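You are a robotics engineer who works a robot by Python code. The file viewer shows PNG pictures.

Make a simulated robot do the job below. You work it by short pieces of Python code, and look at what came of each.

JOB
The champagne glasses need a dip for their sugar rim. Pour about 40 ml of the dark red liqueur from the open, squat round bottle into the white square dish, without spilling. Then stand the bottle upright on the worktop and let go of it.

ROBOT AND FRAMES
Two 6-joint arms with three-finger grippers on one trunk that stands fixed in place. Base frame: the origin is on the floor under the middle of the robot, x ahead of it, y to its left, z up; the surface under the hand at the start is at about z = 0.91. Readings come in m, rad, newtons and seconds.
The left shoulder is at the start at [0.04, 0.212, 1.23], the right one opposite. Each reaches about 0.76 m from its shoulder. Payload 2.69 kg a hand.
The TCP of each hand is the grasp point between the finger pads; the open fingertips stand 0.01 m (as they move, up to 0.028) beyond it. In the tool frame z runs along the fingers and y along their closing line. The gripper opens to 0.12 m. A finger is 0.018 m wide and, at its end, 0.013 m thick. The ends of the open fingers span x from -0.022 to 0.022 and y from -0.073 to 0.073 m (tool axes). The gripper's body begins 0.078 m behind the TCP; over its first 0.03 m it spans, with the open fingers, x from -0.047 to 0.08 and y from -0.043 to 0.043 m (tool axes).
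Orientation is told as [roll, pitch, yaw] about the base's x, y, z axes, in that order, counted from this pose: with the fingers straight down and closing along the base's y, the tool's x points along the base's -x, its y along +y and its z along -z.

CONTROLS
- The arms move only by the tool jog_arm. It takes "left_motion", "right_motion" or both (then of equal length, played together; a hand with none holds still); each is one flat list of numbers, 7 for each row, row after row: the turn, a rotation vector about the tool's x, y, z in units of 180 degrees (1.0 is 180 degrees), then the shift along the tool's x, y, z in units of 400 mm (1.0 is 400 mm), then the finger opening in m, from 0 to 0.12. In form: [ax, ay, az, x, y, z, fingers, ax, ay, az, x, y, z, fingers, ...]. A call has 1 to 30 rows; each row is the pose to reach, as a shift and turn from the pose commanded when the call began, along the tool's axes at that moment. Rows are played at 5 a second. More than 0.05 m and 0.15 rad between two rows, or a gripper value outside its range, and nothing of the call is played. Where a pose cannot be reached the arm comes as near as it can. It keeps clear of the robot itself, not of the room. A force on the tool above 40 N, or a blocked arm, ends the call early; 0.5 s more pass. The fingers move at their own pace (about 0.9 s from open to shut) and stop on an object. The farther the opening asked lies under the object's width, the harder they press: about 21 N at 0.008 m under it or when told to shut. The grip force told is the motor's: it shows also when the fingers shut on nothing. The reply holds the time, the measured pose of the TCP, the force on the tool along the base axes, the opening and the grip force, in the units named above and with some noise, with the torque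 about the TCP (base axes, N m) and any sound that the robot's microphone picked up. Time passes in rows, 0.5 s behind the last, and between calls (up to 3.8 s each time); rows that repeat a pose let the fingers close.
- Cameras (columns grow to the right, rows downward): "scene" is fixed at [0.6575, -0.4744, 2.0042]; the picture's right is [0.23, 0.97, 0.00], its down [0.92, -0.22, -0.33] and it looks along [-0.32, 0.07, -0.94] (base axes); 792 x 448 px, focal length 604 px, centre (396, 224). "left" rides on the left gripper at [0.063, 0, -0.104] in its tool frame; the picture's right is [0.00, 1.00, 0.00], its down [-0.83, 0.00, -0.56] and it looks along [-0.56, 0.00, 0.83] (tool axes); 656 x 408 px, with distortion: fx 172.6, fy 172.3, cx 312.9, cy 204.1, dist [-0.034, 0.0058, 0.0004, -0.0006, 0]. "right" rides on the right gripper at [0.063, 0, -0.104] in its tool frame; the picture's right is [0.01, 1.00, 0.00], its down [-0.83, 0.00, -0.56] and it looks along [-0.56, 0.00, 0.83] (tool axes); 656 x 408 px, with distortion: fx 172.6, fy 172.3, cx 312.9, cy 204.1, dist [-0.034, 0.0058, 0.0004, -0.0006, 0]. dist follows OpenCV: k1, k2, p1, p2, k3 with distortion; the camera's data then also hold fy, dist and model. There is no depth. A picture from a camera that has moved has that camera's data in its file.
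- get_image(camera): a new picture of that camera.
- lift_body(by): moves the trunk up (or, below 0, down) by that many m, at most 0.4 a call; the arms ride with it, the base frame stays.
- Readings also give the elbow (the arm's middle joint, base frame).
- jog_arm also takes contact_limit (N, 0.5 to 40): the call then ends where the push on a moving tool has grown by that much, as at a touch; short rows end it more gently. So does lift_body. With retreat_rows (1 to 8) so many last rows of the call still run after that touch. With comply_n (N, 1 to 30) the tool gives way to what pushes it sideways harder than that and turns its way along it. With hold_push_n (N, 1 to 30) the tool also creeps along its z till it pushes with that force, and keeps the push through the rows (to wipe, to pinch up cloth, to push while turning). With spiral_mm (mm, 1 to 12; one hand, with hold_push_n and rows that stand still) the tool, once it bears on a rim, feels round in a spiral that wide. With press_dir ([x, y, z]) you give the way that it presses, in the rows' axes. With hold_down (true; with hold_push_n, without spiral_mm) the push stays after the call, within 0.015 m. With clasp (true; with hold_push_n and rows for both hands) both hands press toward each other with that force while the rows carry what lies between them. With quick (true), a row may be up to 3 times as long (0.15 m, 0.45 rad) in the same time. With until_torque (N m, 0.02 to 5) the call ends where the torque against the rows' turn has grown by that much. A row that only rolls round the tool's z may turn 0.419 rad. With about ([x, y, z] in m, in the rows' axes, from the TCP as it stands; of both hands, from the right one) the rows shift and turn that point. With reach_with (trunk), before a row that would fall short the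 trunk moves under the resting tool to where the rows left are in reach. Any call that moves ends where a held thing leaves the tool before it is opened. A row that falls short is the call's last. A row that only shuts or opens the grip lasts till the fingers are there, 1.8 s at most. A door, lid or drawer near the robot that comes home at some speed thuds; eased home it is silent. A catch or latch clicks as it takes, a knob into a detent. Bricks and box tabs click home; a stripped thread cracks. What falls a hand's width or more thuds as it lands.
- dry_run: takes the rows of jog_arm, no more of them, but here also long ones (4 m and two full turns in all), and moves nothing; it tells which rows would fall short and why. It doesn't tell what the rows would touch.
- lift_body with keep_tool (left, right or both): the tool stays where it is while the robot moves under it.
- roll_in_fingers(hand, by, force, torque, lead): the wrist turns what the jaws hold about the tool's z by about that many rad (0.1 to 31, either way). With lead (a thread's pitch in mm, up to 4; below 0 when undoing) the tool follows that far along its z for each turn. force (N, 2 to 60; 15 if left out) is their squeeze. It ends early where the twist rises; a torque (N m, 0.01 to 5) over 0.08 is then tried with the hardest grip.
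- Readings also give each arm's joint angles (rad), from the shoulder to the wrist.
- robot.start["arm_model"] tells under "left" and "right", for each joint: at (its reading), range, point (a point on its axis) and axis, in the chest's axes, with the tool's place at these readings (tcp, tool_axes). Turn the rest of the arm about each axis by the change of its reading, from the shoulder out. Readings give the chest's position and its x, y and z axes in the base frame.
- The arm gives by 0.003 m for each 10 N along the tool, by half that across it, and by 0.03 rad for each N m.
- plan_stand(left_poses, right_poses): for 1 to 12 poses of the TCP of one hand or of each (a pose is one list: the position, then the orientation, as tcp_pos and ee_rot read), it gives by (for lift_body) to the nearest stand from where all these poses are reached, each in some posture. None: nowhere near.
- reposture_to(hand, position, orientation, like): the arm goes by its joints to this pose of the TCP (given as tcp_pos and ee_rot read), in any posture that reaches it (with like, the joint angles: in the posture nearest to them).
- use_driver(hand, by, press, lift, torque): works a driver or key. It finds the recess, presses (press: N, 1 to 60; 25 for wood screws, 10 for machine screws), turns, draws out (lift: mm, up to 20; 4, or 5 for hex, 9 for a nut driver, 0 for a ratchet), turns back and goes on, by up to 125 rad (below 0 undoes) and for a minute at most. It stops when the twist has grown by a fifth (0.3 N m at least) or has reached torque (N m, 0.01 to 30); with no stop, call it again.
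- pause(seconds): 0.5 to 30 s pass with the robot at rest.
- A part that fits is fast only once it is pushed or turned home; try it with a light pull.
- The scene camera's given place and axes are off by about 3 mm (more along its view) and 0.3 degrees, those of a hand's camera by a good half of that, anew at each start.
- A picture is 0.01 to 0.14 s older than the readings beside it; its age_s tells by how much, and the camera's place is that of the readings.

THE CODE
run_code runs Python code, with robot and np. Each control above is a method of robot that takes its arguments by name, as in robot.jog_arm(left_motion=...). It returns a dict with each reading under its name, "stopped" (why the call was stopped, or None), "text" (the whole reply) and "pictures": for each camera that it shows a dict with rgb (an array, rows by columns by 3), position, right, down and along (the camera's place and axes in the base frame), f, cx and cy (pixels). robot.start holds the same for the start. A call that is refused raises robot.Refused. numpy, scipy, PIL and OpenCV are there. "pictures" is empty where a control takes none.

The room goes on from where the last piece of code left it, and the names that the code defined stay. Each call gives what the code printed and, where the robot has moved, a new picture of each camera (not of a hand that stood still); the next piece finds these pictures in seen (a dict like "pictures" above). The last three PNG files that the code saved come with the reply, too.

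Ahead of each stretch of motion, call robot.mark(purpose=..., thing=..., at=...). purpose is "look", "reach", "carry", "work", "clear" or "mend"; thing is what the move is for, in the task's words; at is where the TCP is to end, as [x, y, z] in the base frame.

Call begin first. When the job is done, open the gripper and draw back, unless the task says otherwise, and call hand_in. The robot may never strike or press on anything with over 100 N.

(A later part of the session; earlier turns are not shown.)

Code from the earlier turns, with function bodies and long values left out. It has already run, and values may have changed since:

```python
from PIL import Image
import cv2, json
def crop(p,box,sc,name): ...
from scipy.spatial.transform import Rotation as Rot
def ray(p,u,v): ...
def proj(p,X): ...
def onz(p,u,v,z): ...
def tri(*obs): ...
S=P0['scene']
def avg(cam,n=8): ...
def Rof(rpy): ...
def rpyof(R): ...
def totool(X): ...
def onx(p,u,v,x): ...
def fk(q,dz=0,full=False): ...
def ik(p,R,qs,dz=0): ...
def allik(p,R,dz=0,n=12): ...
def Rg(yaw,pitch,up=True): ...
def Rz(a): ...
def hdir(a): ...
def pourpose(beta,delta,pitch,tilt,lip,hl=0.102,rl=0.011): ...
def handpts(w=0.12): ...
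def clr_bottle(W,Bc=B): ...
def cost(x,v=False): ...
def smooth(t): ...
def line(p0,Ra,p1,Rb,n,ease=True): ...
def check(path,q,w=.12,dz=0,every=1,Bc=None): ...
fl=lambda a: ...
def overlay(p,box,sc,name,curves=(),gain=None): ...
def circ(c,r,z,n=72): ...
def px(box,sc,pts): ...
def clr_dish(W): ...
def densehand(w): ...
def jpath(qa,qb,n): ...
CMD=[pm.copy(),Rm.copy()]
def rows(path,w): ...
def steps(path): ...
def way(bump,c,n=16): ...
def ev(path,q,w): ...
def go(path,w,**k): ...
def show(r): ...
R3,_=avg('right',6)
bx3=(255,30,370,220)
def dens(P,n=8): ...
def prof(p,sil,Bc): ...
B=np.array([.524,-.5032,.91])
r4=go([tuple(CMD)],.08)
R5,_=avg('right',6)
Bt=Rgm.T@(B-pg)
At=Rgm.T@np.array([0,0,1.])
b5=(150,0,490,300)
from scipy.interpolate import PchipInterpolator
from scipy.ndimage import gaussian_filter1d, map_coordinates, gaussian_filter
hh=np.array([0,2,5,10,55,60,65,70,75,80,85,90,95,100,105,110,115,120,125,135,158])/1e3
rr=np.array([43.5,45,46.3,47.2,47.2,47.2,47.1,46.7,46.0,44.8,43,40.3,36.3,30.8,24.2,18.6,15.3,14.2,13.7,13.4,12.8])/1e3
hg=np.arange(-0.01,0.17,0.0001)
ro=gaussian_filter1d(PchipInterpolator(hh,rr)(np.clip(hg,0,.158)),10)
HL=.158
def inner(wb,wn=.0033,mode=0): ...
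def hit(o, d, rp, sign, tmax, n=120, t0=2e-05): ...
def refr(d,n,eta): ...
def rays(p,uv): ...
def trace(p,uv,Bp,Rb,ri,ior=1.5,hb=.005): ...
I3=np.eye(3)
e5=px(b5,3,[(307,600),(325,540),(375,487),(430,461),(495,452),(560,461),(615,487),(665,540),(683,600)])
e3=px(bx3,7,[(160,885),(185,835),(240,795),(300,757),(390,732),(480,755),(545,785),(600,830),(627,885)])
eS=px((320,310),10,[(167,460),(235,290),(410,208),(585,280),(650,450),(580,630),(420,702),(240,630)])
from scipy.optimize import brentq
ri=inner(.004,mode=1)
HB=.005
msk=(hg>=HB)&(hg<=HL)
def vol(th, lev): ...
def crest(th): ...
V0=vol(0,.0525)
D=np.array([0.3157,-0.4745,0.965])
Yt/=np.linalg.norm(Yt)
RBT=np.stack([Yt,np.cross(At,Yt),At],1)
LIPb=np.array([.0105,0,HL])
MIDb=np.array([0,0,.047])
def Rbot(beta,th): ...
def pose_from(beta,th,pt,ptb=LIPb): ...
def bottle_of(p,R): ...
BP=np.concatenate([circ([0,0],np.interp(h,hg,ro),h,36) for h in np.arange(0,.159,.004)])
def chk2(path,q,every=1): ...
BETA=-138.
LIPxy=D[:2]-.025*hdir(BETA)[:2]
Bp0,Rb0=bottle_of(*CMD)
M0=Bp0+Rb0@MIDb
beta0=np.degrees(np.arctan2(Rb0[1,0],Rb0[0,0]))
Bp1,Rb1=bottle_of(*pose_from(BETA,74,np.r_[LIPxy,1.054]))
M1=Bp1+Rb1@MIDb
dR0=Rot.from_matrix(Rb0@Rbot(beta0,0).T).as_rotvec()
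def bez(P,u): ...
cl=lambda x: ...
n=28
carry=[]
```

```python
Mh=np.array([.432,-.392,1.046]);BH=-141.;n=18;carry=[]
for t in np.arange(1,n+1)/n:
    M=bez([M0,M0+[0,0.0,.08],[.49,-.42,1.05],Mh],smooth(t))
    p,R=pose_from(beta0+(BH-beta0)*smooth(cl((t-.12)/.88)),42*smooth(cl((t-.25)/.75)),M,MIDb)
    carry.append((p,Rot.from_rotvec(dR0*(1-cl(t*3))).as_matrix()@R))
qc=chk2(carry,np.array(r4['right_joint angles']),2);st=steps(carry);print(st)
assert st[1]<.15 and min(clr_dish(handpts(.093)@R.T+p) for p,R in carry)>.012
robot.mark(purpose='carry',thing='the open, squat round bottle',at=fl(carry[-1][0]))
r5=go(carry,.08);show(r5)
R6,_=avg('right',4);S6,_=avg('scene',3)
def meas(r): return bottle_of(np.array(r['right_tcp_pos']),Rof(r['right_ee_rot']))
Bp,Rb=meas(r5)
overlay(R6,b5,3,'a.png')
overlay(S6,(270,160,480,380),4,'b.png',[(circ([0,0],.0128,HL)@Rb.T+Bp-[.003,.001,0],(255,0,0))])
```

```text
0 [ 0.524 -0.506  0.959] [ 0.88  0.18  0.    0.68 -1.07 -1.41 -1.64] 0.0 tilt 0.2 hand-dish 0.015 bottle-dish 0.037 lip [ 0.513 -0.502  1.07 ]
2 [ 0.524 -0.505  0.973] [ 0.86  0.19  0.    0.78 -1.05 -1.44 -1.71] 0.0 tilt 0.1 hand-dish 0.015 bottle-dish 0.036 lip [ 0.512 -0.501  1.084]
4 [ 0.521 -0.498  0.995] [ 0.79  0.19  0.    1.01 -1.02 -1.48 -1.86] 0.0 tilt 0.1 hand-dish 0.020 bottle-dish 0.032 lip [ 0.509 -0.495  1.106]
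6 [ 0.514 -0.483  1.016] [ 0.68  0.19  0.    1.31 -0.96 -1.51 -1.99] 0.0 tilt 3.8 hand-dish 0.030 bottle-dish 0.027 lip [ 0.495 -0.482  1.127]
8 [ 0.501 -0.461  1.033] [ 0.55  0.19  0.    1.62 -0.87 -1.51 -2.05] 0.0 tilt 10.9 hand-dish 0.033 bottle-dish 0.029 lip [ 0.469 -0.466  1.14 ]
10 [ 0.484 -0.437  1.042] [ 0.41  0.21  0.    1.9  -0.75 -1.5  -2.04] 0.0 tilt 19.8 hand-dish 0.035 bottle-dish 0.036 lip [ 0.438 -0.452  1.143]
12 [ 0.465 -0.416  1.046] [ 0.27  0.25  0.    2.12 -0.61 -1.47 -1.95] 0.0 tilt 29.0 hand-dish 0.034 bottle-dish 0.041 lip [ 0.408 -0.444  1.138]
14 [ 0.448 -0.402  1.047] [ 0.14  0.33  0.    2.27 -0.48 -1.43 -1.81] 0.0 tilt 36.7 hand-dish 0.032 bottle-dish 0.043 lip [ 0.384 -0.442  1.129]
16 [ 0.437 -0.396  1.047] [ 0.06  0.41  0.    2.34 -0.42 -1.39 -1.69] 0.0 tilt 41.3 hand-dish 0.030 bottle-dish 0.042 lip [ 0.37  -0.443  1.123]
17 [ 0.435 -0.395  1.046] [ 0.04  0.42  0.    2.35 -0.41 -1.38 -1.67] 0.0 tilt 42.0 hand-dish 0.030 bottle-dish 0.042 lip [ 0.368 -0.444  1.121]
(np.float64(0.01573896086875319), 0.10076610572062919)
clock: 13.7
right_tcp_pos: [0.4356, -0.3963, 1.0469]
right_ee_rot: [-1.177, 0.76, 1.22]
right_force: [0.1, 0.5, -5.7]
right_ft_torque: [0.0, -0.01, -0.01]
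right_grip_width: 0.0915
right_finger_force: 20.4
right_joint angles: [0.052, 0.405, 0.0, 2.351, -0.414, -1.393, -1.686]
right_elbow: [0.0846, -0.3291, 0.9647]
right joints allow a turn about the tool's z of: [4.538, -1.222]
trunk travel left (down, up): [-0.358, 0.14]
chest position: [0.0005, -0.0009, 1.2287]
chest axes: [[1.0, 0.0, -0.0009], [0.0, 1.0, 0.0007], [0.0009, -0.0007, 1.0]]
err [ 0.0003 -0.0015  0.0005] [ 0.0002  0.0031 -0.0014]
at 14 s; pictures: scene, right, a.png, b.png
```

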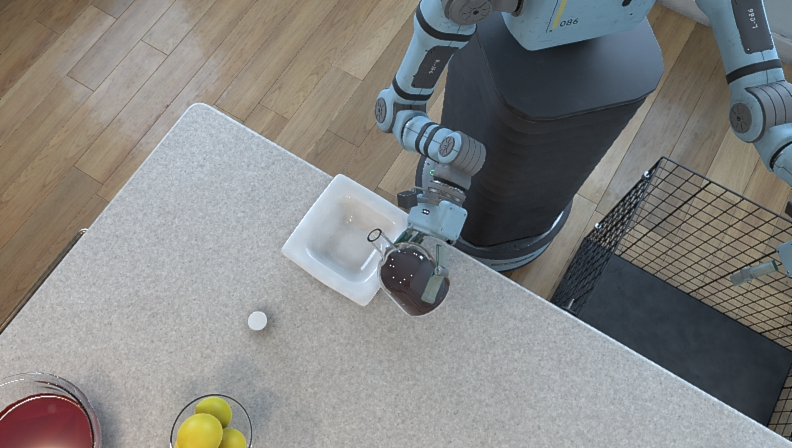

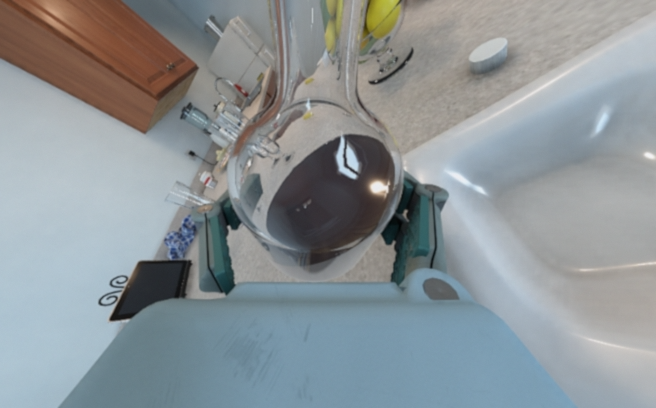

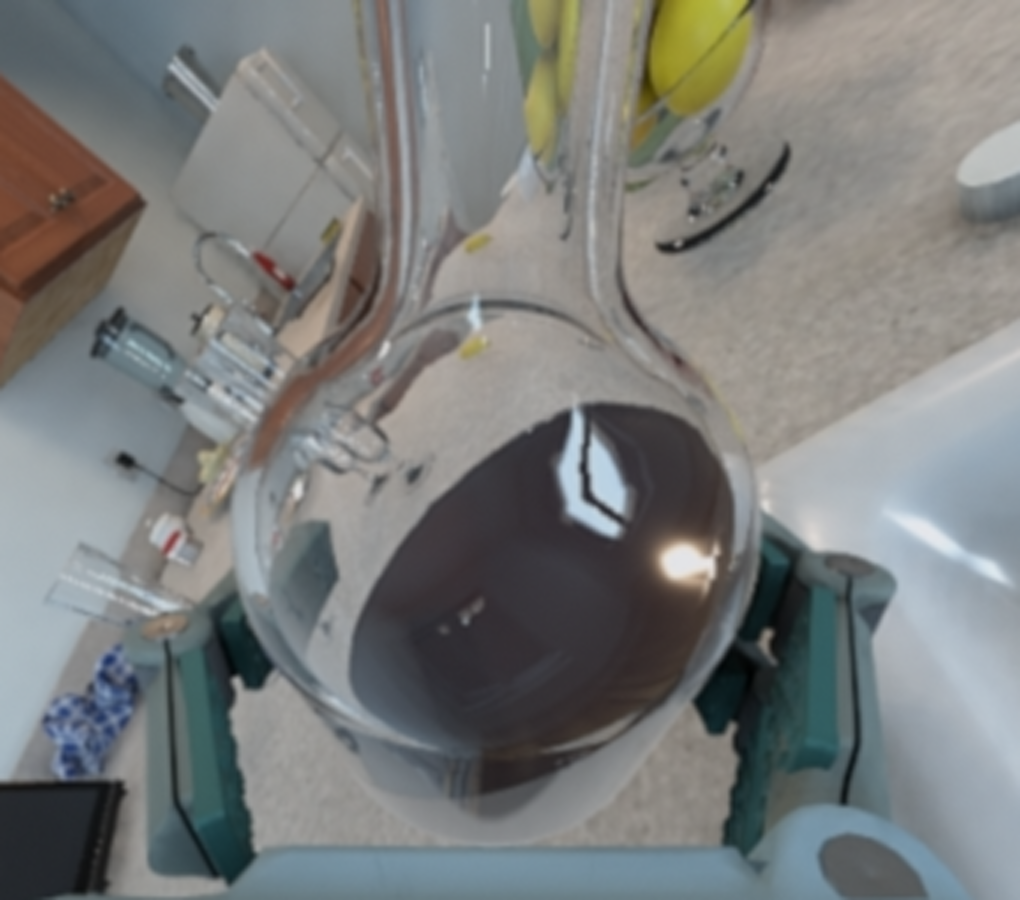

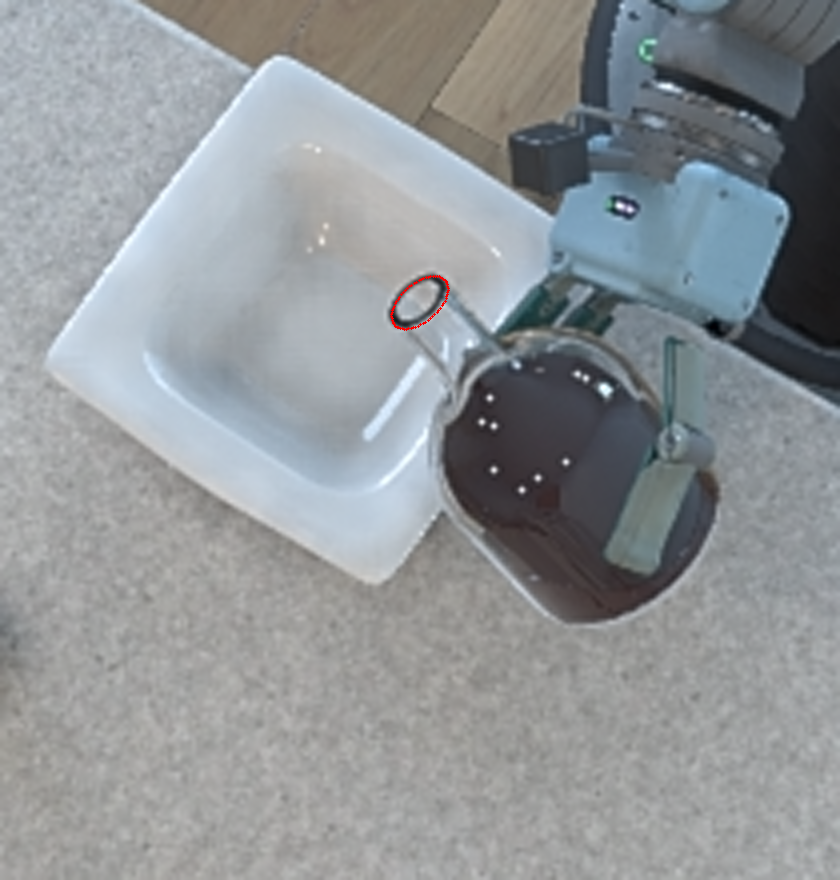

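```python
def lipz(th): return 1.054-(th-74)*.0014
def ppose(th): return pose_from(BETA,th,np.r_[LIPxy,lipz(th)])
Bp1,Rb1=bottle_of(*ppose(78));M1=Bp1+Rb1@MIDb
n=15;pa=[]
for t in np.arange(1,n+1)/n:
    u=smooth(t**.85);pa.append(pose_from(BH+(BETA-BH)*u,42+36*u,Mh+(M1-Mh)*u,MIDb))
chk2(pa,np.array(r5['right_joint angles']),3);print(steps(pa))
robot.mark(purpose='work',thing='pour the liqueur into the white square dish',at=fl(ppose(87)[0]))
r6=go(pa,.08);show(r6)
w0=robot.pause(seconds=6);print(w0['text'])
R7,_=avg('right',4);S7,_=avg('scene',4)
Bp,Rb=meas(w0);print('tilt',np.degrees(np.arccos(Rb[2,2])),'lip',Bp+Rb@LIPb)
overlay(R7,b5,3,'a.png')
overlay(S7,(270,160,480,380),4,'b.png',[(circ([0,0],.0128,HL)@Rb.T+Bp-[.003,.001,0],(255,0,0))])
```

```text
0 [ 0.435 -0.395  1.046] [ 0.04  0.42  0.    2.35 -0.41 -1.37 -1.65] 0.0 tilt 43.0 hand-dish 0.029 bottle-dish 0.042 lip [ 0.367 -0.444  1.12 ]
3 [ 0.431 -0.393  1.044] [-0.03  0.47  0.    2.36 -0.41 -1.29 -1.45] 0.0 tilt 50.9 hand-dish 0.026 bottle-dish 0.042 lip [ 0.357 -0.449  1.105]
6 [ 0.427 -0.39   1.041] [-0.12  0.52  0.    2.36 -0.44 -1.17 -1.19] 0.0 tilt 61.3 hand-dish 0.024 bottle-dish 0.040 lip [ 0.346 -0.454  1.085]
9 [ 0.423 -0.388  1.038] [-0.2   0.54  0.    2.35 -0.51 -1.05 -0.95] 0.0 tilt 70.6 hand-dish 0.017 bottle-dish 0.036 lip [ 0.339 -0.457  1.065]
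12 [ 0.42  -0.387  1.037] [-0.24  0.54  0.    2.33 -0.57 -0.98 -0.79] 0.0 tilt 76.7 hand-dish 0.014 bottle-dish 0.032 lip [ 0.335 -0.458  1.051]
14 [ 0.42  -0.387  1.036] [-0.24  0.54  0.    2.33 -0.59 -0.97 -0.76] 0.0 tilt 78.0 hand-dish 0.013 bottle-dish 0.031 lip [ 0.334 -0.458  1.048]
(np.float64(0.001954996179772169), 0.060855559859427324)
clock: 17.0
right_tcp_pos: [0.4203, -0.3869, 1.0361]
right_ee_rot: [-1.491, 0.195, 1.123]
right_force: [-0.3, 0.2, -6.0]
right_ft_torque: [0.02, -0.05, -0.01]
right_grip_width: 0.0915
right_finger_force: 21.2
right_joint angles: [-0.243, 0.538, 0.0, 2.335, -0.583, -0.972, -0.77]
right_elbow: [0.0105, -0.361, 0.9782]
right joints allow a turn about the tool's z of: [3.665, -2.094]
trunk travel left (down, up): [-0.358, 0.14]
chest position: [0.0004, -0.0008, 1.2287]
chest axes: [[1.0, 0.0, -0.0008], [0.0, 1.0, 0.0007], [0.0008, -0.0007, 1.0]]
err [ 0.0006 -0.0003 -0.0003] [-0.002   0.0031  0.0013]
clock: 23.0
left_tcp_pos: [0.5527, 0.2117, 1.0041]
left_ee_rot: [0.003, 0.004, 0.001]
left_force: [-0.1, 0.6, -0.1]
left_mean force: [-0.06, 0.14, 0.0]
left_ft_torque: [0.02, 0.01, -0.01]
left_grip_width: 0.1203
left_finger_force: 0.0
left_joint angles: [1.201, 0.0, 0.0, 0.803, 0.0, -2.004, 0.0]
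left_elbow: [0.3215, 0.2131, 1.149]
right_tcp_pos: [0.4202, -0.3869, 1.0362]
right_ee_rot: [-1.491, 0.195, 1.123]
right_force: [0.2, 0.5, -5.0]
right_mean force: [-0.08, -0.1, -6.11]
right_ft_torque: [0.01, -0.03, 0.02]
right_grip_width: 0.0915
right_finger_force: 21.0
right_joint angles: [-0.243, 0.538, 0.0, 2.335, -0.583, -0.974, -0.77]
right_elbow: [0.0105, -0.361, 0.9782]
trunk travel left (down, up): [-0.358, 0.14]
chest position: [0.0004, -0.0008, 1.2287]
chest axes: [[1.0, 0.0, -0.0008], [0.0, 1.0, 0.0007], [0.0008, -0.0007, 1.0]]
tilt 77.79005475372509 lip [ 0.33491289 -0.45820363  1.04861968]
at 23 s; pictures: scene, right, a.png, b.png
```

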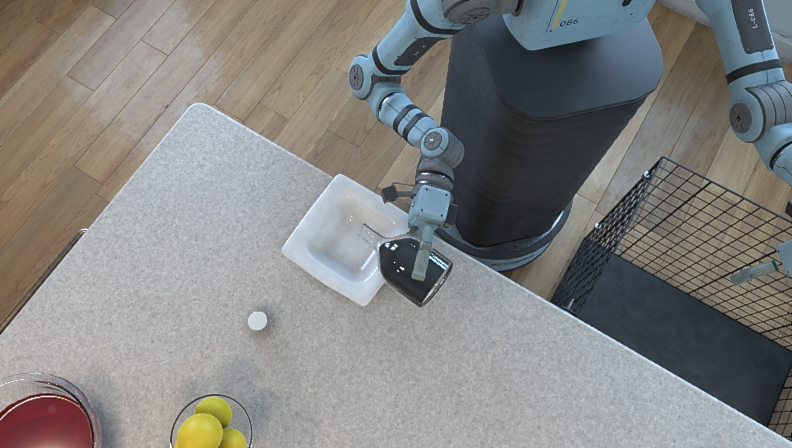

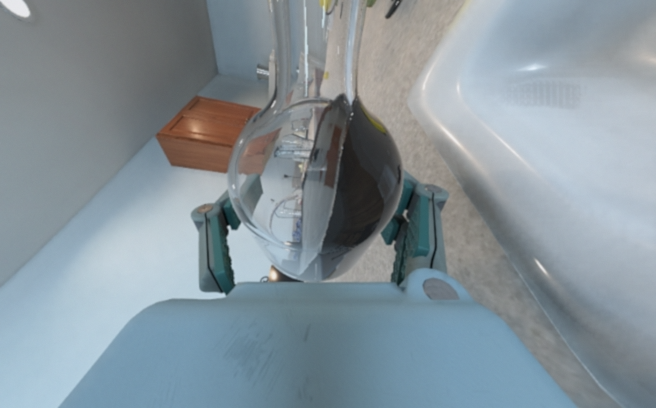

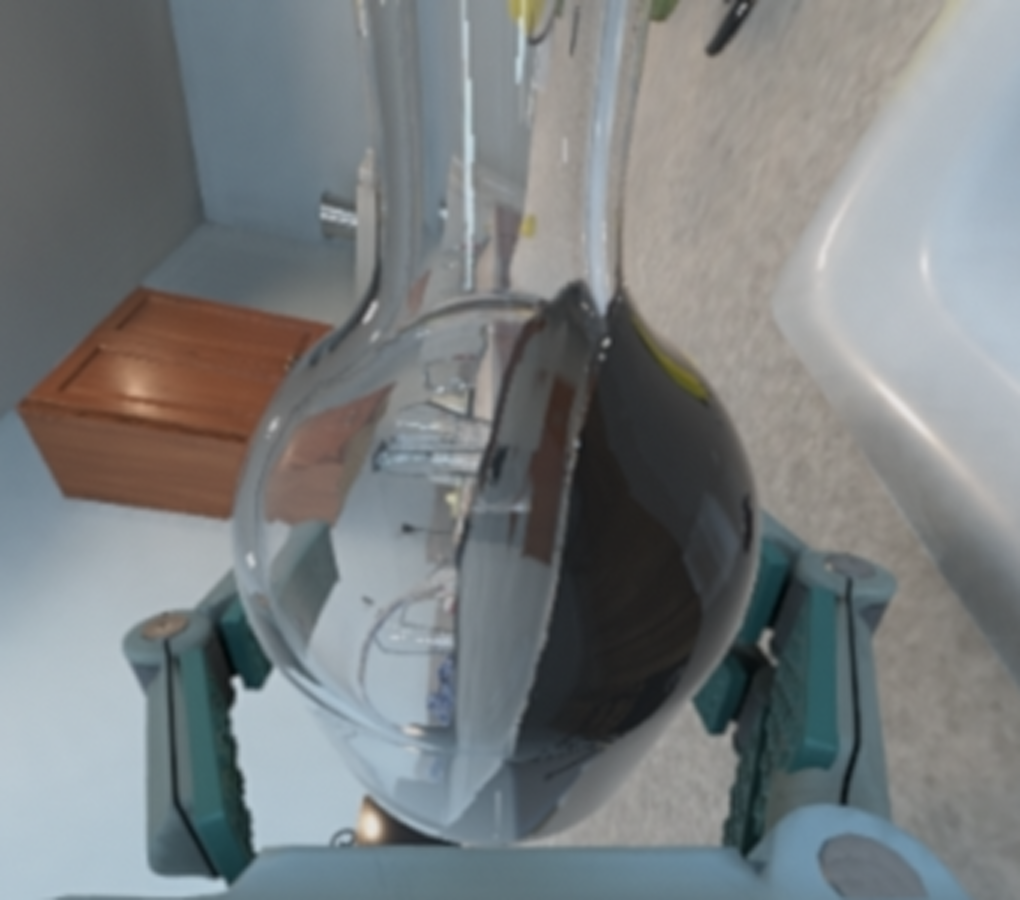

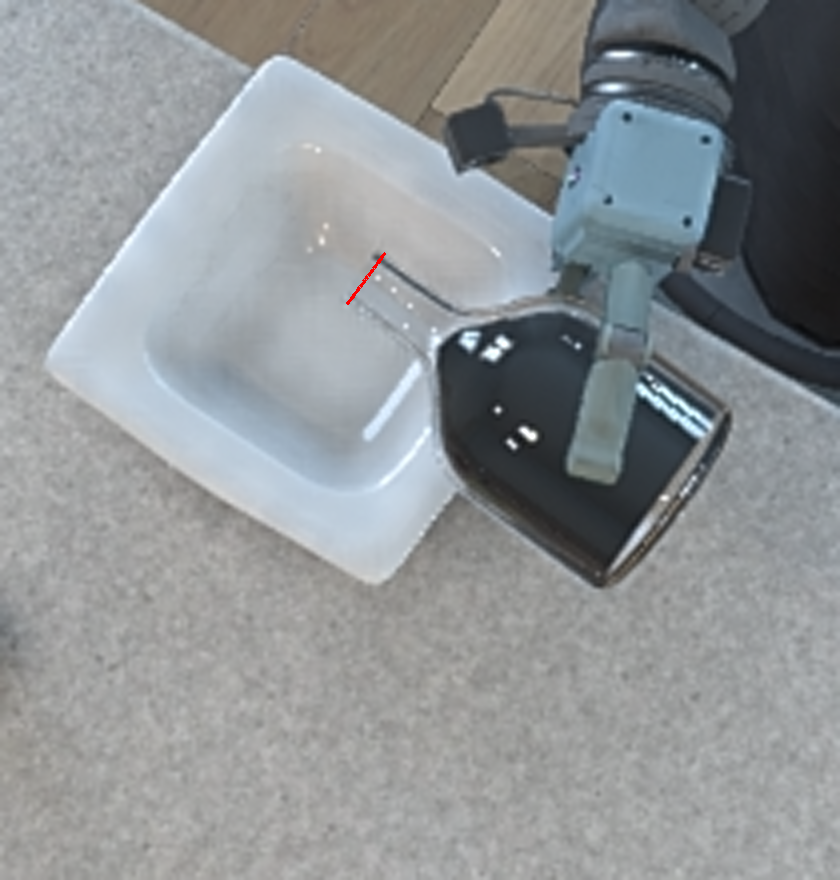

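```python
W0=[robot.pause(seconds=10) for _ in range(2)]
for w in W0: print(w['right_mean force'],w['left_mean force'])
R7,_=avg('right',4)
def level(p,r,near,far,box=b5,sc=3,v=True):
    Bp,Rb=meas(r);th=np.degrees(np.arccos(Rb[2,2]))
    X1,_,o1=trace(p,px(box,sc,near),Bp,Rb,ri);_,X2,o2=trace(p,px(box,sc,far),Bp,Rb,ri)
    a=X1@Rb[2];b=X2@Rb[2]
    print('tilt %.2f crest %.1f'%(th,crest(th)*1e3),'near',(a*1e3).round(1),'far',(b*1e3).round(1),'V near %.0f far %.0f'%(vol(th,np.median(a)),vol(th,np.median(b))))
level(R7,W0[-1],[(600,360),(585,410),(572,460),(562,520),(555,580),(545,640),(528,695)],[(520,335),(500,390),(487,450),(470,510),(457,560),(456,630),(456,690)])
def tilt(r): return np.degrees(np.arccos(meas(r)[1][2,2]))
e6=px(b5,3,[(350,670),(368,590),(420,515),(480,465),(550,420),(610,403),(680,420)])
Bp,Rb=meas(r5);_,X2,_=trace(R6,e6,Bp,Rb,ri);print(tilt(r5),(X2@Rb[2]*1e3).round(1),vol(tilt(r5),np.median(X2@Rb[2])))
Bp,Rb=meas(r4);_,X2,_=trace(R5,e5,Bp,Rb,ri);print(tilt(r4),(X2@Rb[2]*1e3).round(1),vol(0,np.median(X2@Rb[2])))
overlay(R7,b5,3,'a.png')
```

```text
[0.02, 0.0, -6.1] [0.0, 0.03, 0.02]
[0.0, -0.09, -6.1] [-0.08, 0.02, -0.06]
tilt 77.79 crest 24.1 near [12.  12.7 13.3 13.5 13.3 13.2 13.7] far [14.3 13.8 13.1 13.8 14.3 12.6 12. ] V near 279 far 283
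41.868618609745894 [39.4 39.6 39.5 37.2 36.9 38.1 39.3] 276.5406480166989
8.537736462515939e-07 [48.9 51.2 53.  53.4 53.3 54.8 55.6 55.6 56.9] 283.1330151138797
at 43 s; pictures: scene, a.png
```

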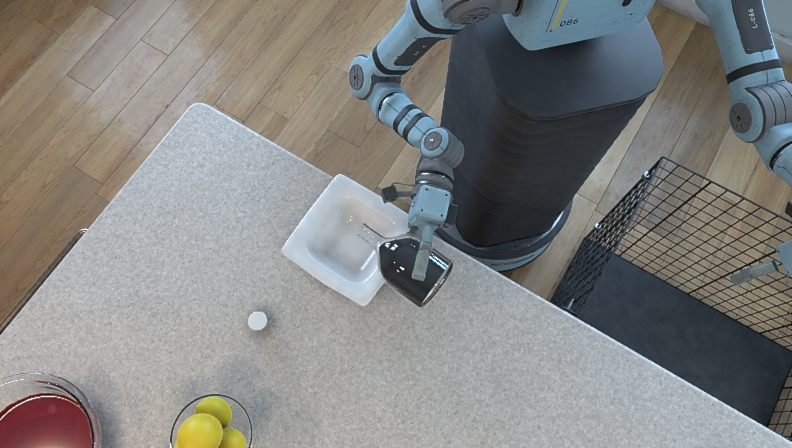

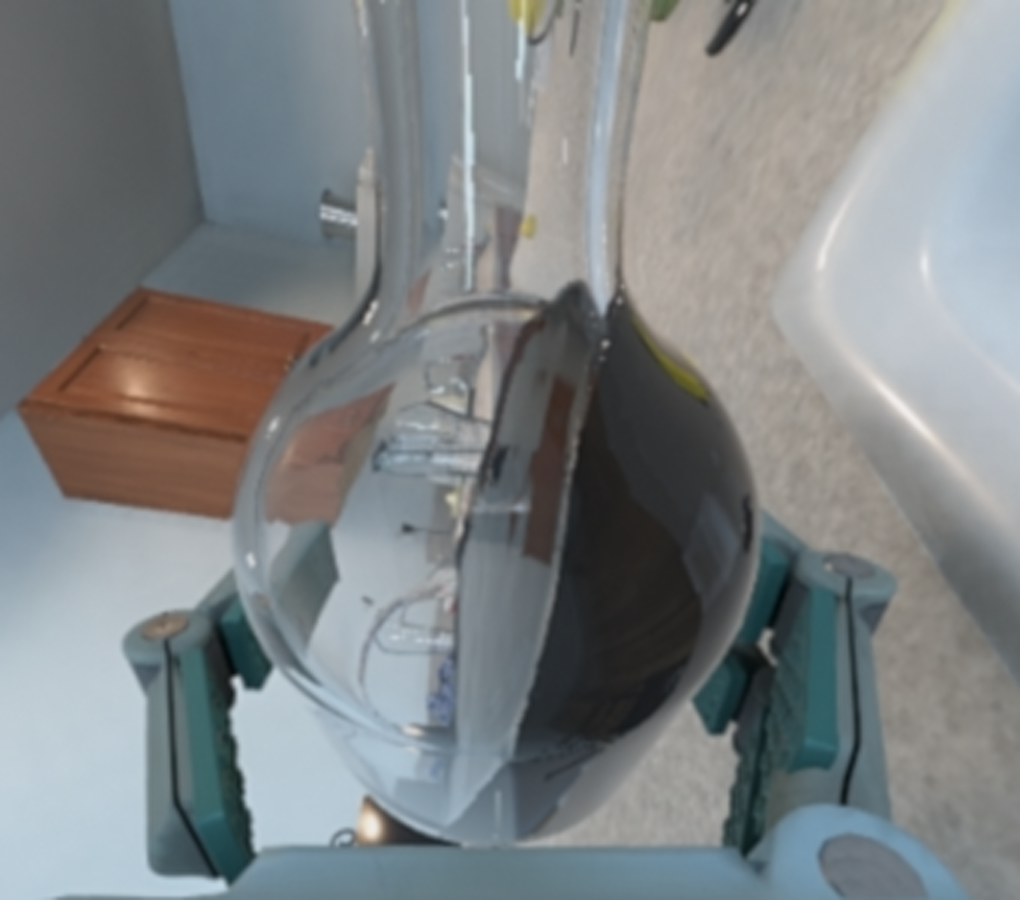

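```python
TH=78.
def tiltto(th,n):
    global TH
    pa=[ppose(TH+(th-TH)*smooth(t)) for t in np.arange(1,n+1)/n];TH=th
    return go(pa,.08)
r7=tiltto(85.7,9);show(r7);print(tilt(r7))
R8,_=avg('right',1);S8,_=avg('scene',1)
overlay(R8,b5,3,'a.png')
overlay(S8,(270,160,480,380),4,'b.png')
```

```text
clock: 45.0
right_tcp_pos: [0.4186, -0.3866, 1.0406]
right_ee_rot: [-1.541, 0.07, 1.117]
right_force: [0.2, 0.8, -6.1]
right_ft_torque: [0.02, -0.06, 0.03]
right_grip_width: 0.0915
right_finger_force: 20.4
right_joint angles: [-0.26, 0.534, 0.0, 2.318, -0.653, -0.918, -0.59]
right_elbow: [0.0003, -0.3625, 0.9796]
right joints allow a turn about the tool's z of: [3.491, -2.269]
trunk travel left (down, up): [-0.358, 0.14]
chest position: [0.0004, -0.0009, 1.2287]
chest axes: [[1.0, 0.0, -0.0008], [0.0, 1.0, 0.0007], [0.0008, -0.0007, 1.0]]
err [-0.0015 -0.0005 -0.    ] [-0.0012  0.0037  0.0021]
85.49351580461583
at 45 s; pictures: scene, right, a.png, b.png
```

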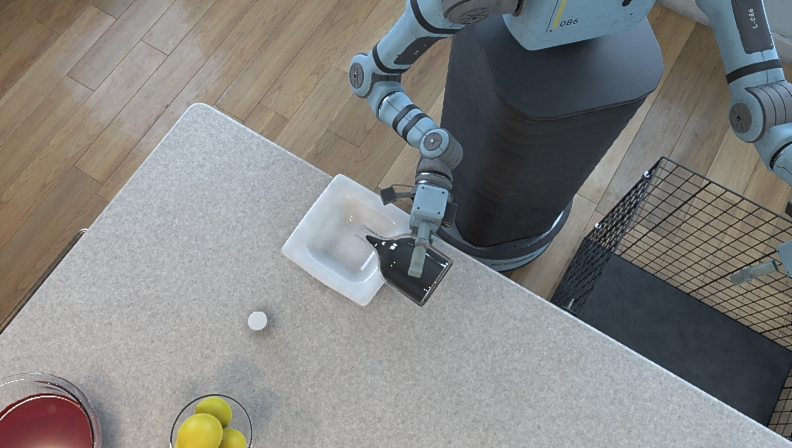

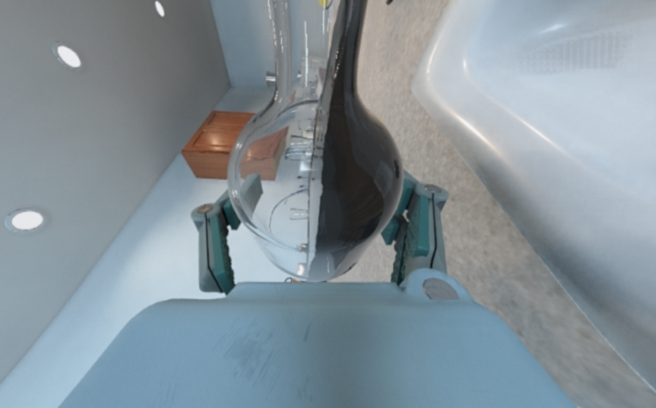

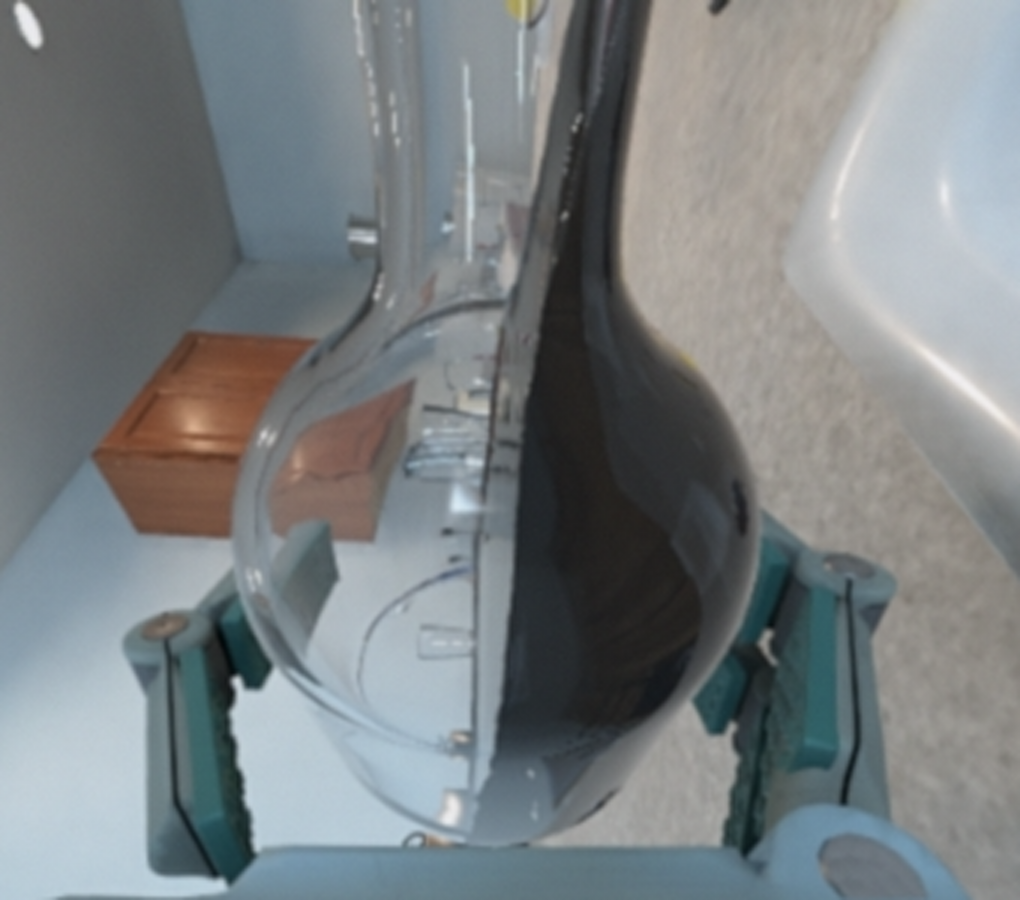

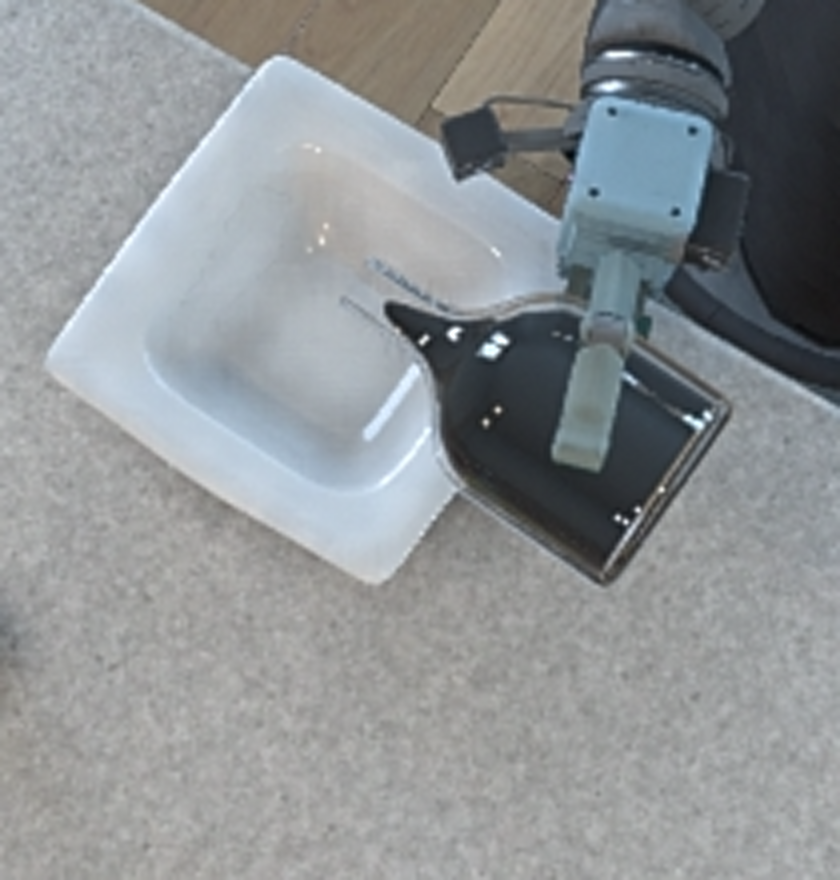

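```python
level(R8,r7,[(578,120),(563,215),(545,300),(533,380),(522,450),(516,520),(512,590),(505,660)],[(548,100),(527,220),(502,330),(492,400),(484,470),(476,540),(473,620),(474,690)])
w=robot.pause(seconds=1);print(w['clock'],w['right_mean force'],tilt(w))
R8,_=avg('right',1);S8,_=avg('scene',1)
overlay(R8,b5,3,'a.png')
overlay(S8,(270,160,480,380),4,'b.png')
```

```text
tilt 85.49 crest 2.9 near [2.8 2.7 3.1 3.2 3.8 4.  4.1 4.3] far [2.6 3.3 3.8 4.  4.5 5.2 5.  4.2] V near 258 far 263
47.0 [-0.27, -0.19, -5.99] 85.49351580461583
at 47 s; pictures: scene, a.png, b.png
```

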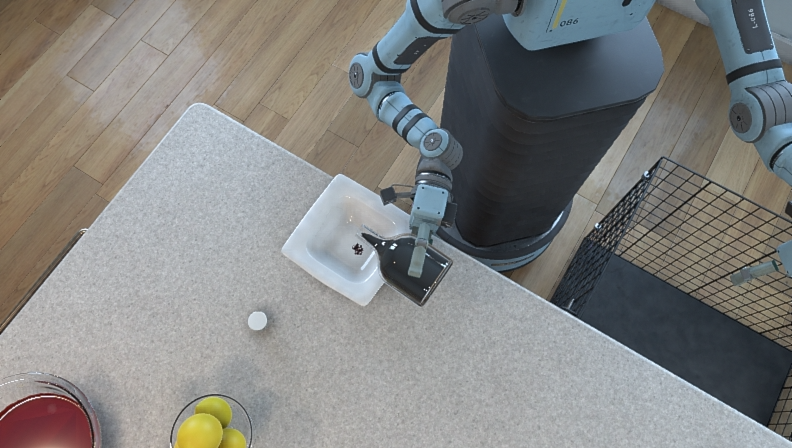

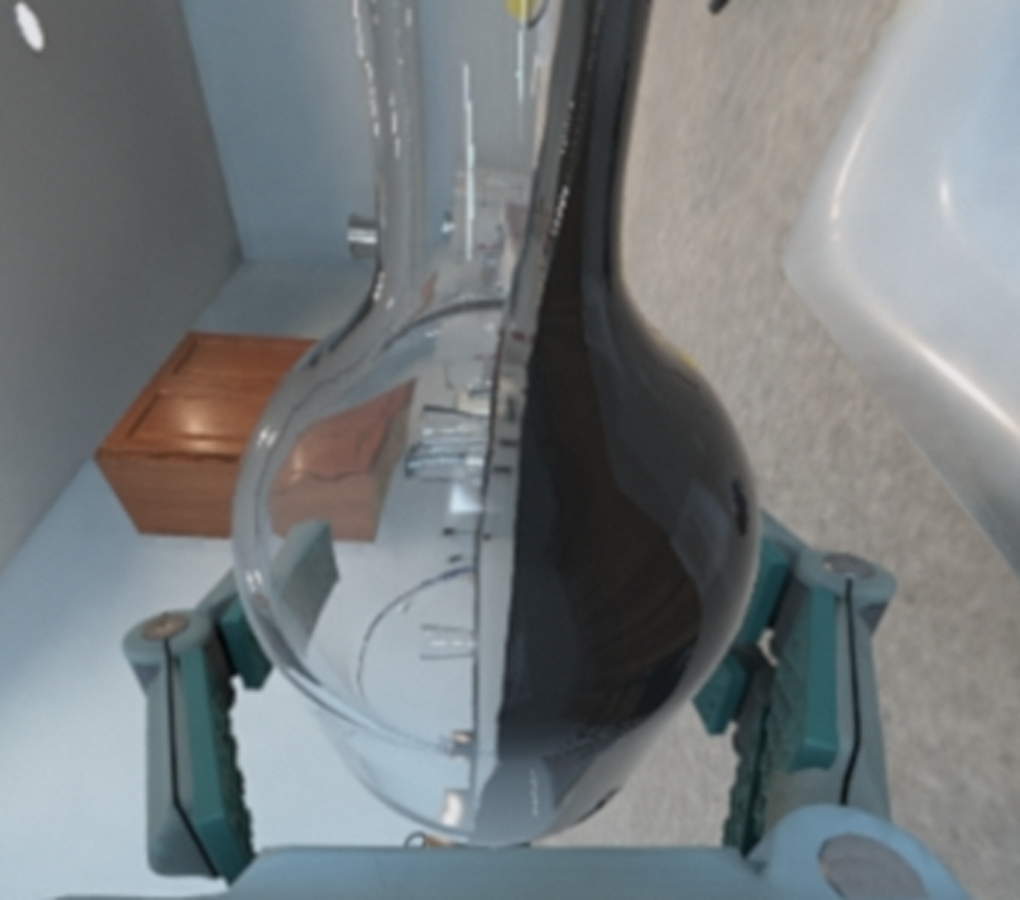

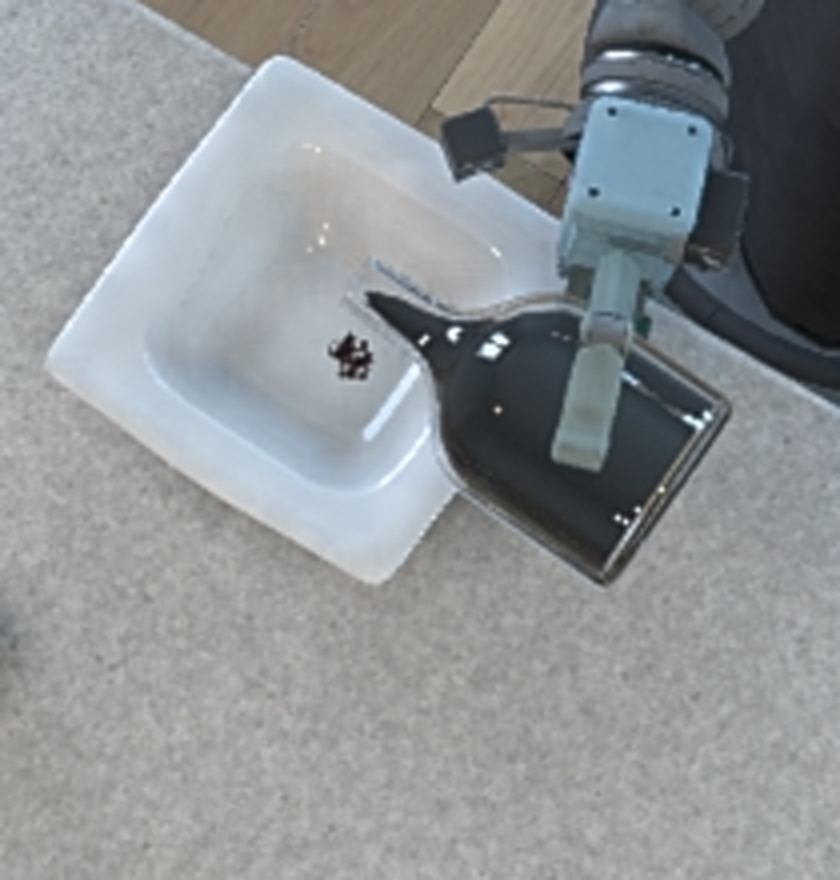

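```python
def poolimg(ps,name,box=(315,205,395,285),sc=5):
    Image.fromarray(np.concatenate([cv2.resize(np.asarray(p['rgb']).astype(np.uint8)[box[1]:box[3],box[0]:box[2]],None,fx=sc,fy=sc,interpolation=cv2.INTER_CUBIC) for p in ps],1)).save(name)
seq=[S8,avg('scene',1)[0]]
w=robot.pause(seconds=3);print(w['clock'],w['right_mean force'],tilt(w))
seq.append(avg('scene',1)[0]);poolimg(seq,'b.png')
R9,_=avg('right',1);overlay(R9,b5,3,'a.png')
```

```text
50.0 [0.13, -0.11, -6.08] 85.49351580461583
at 50 s; pictures: scene, b.png, a.png
```

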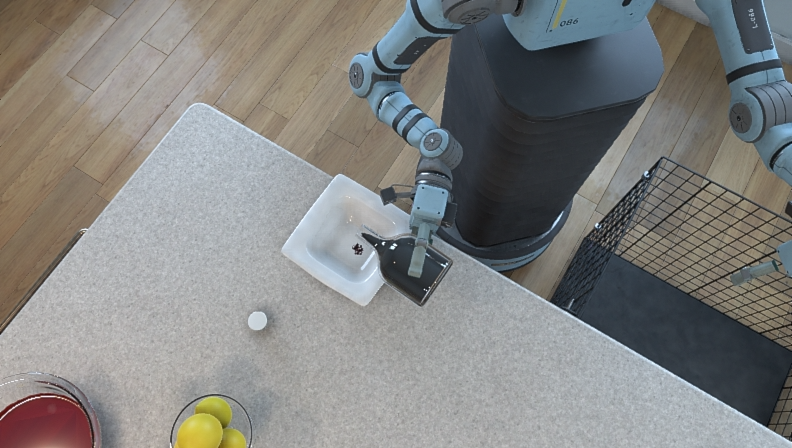

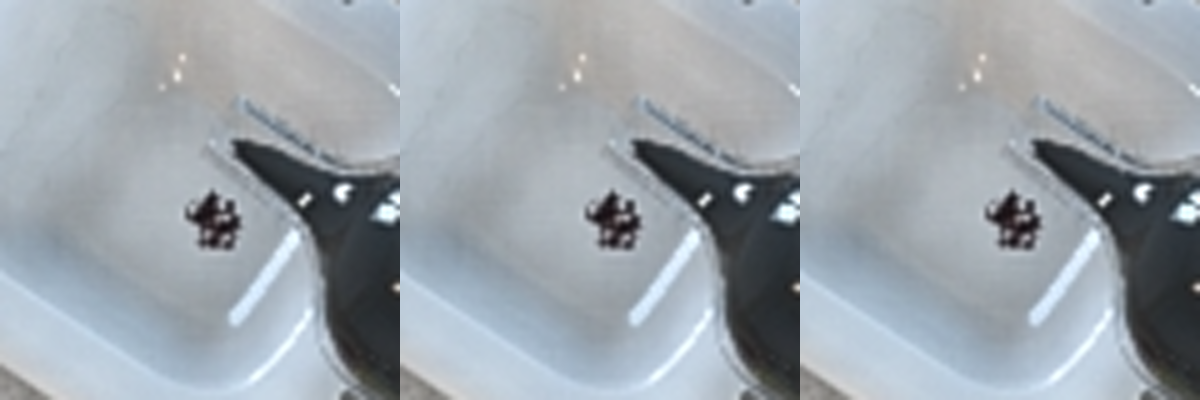

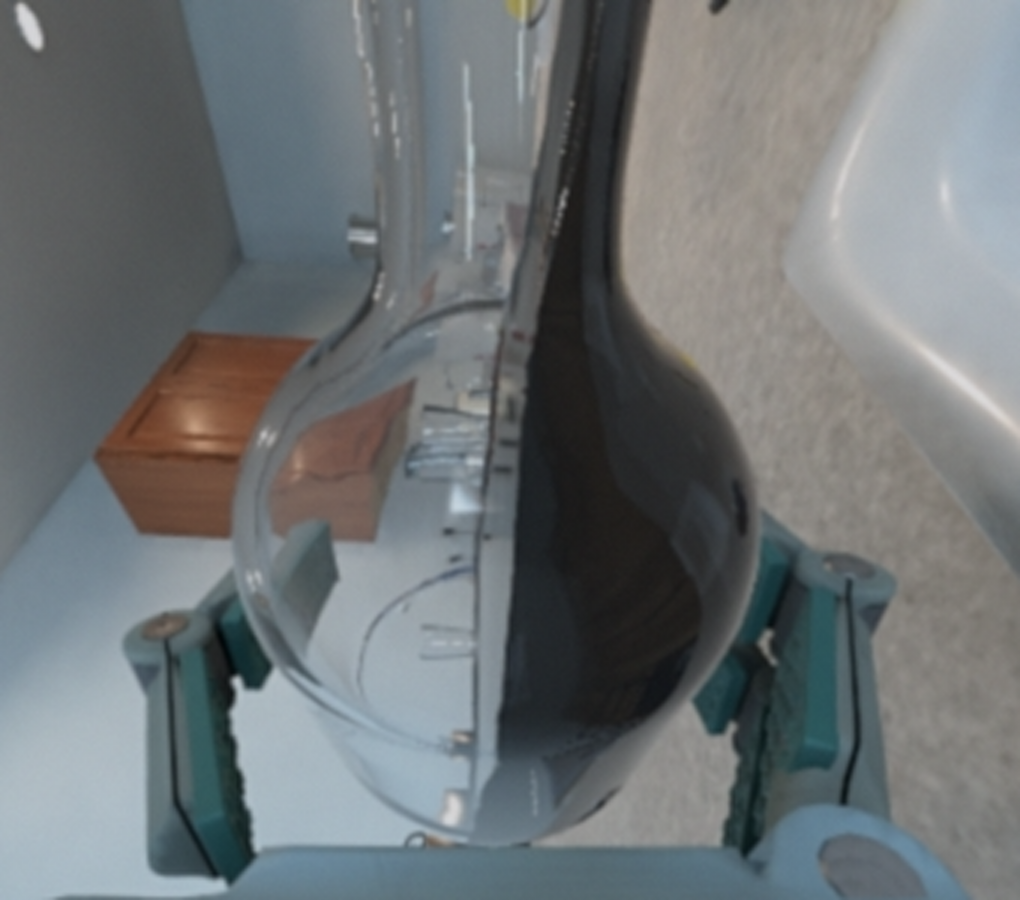

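```python
R9,_=avg('right',4)
r8=tiltto(87.6,5);print(r8['clock'],tilt(r8),r8['stopped'])
seq=[avg('scene',1)[0]]
for k in range(2):
    w=robot.pause(seconds=1.5);print(w['clock'],w['right_mean force'],tilt(w));seq.append(avg('scene',1)[0])
poolimg(seq,'b.png')
R10,_=avg('right',1);overlay(R10,b5,3,'a.png')
```

```text
51.6 87.71670582913394 None
53.1 [0.16, 0.09, -5.87] 87.71670582913394
54.6 [-0.11, 0.21, -6.09] 87.71670582913394
at 55 s; pictures: scene, b.png, a.png
```

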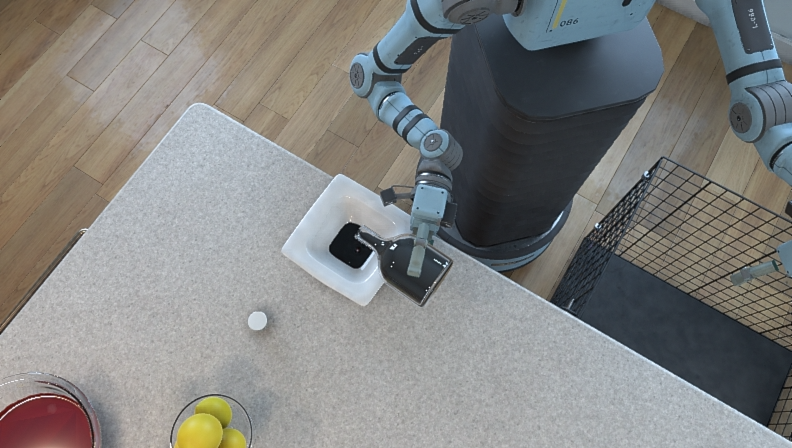

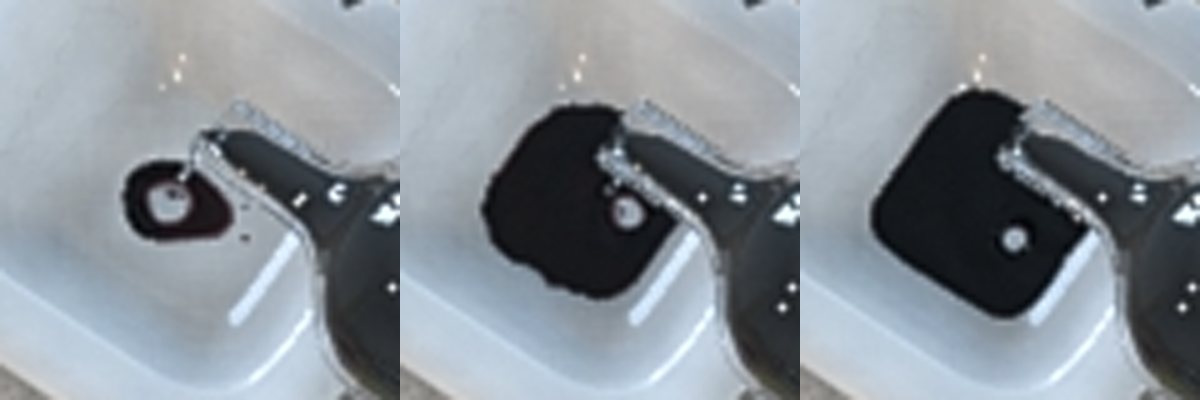

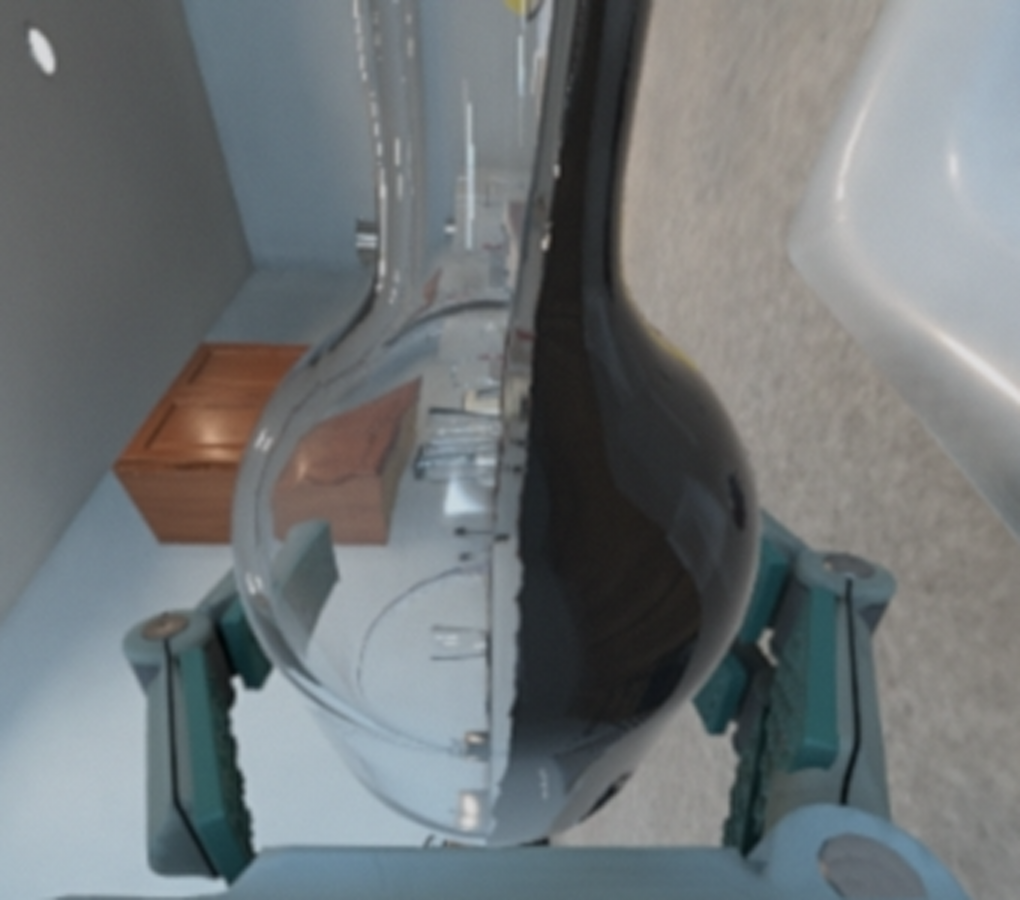

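```python
seq=[avg('scene',1)[0]]
w=robot.pause(seconds=3);print(w['clock'],w['right_mean force'],tilt(w));seq.append(avg('scene',1)[0])
w=robot.pause(seconds=4);print(w['clock'],w['right_mean force'],tilt(w));seq.append(avg('scene',1)[0])
poolimg(seq,'b.png')
R11,_=avg('right',3);overlay(R11,b5,3,'a.png');w11=w
def nearedge(p,rowsv=range(100,232,6),u0=305,u1=360):
    g=cv2.GaussianBlur(np.asarray(p['rgb'],np.float32).mean(2),(0,0),.7,sigmaY=1.5);out=[]
    for v in rowsv:
        d=np.gradient(np.log(g[v]+25))[u0:u1];i=int(np.argmin(d[1:-1]))+1
        out.append((u0+i+.5*(d[i-1]-d[i+1])/(d[i-1]-2*d[i]+d[i+1]),v))
    return np.array(out)
def lev2(p,r,**k):
    Bp,Rb=meas(r);th=tilt(r);X1,_,o=trace(p,nearedge(p,**k),Bp,Rb,ri);a=X1@Rb[2]
    print('tilt %.2f crest %.2f lev %.2f V %.1f'%(th,crest(th)*1e3,np.median(a)*1e3,vol(th,np.median(a))),(a*1e3).round(1));return a
lev2(R7,W0[-1]);lev2(R9,r7);lev2(R10,r8);lev2(R11,w)
```

```text
61.7 [0.05, -0.02, -5.89] 87.71670582913394
65.7 [0.04, -0.16, -5.74] 87.71670582913394
tilt 77.79 crest 24.12 lev 13.11 V 277.2 [13.3 12.8 22.4 22.5 23.  23.  23.1 23.2 12.8 12.7 12.9 13.  12.9 12.9
 13.  13.  13.  13.  13.2 13.2 13.4 13.4]
tilt 85.49 crest 2.93 lev 4.14 V 263.6 [3.6 3.7 3.7 3.9 4.1 4.  7.8 4.2 4.1 4.1 4.1 4.1 4.2 4.2 4.1 4.1 4.2 4.2
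 4.3 4.4 4.4 4.3]
tilt 87.72 crest -3.21 lev 0.94 V 255.9 [0.9 1.  0.8 0.9 0.7 0.8 1.7 0.7 0.7 0.7 1.  1.3 1.3 1.3 1.2 0.7 0.9 1.
 0.9 1.  0.9 1. ]
tilt 87.72 crest -3.21 lev -0.49 V 242.9 [-1.  -0.7 -0.8 -0.7 -0.8 -0.8 -0.8 -0.8  3.4  3.8 -0.8 -0.4 -0.1 -0.
 -0.4 -0.7 -0.5 -0.4 -0.4 -0.2  0.1 -0.1]
at 66 s; pictures: scene, b.png, a.png
```

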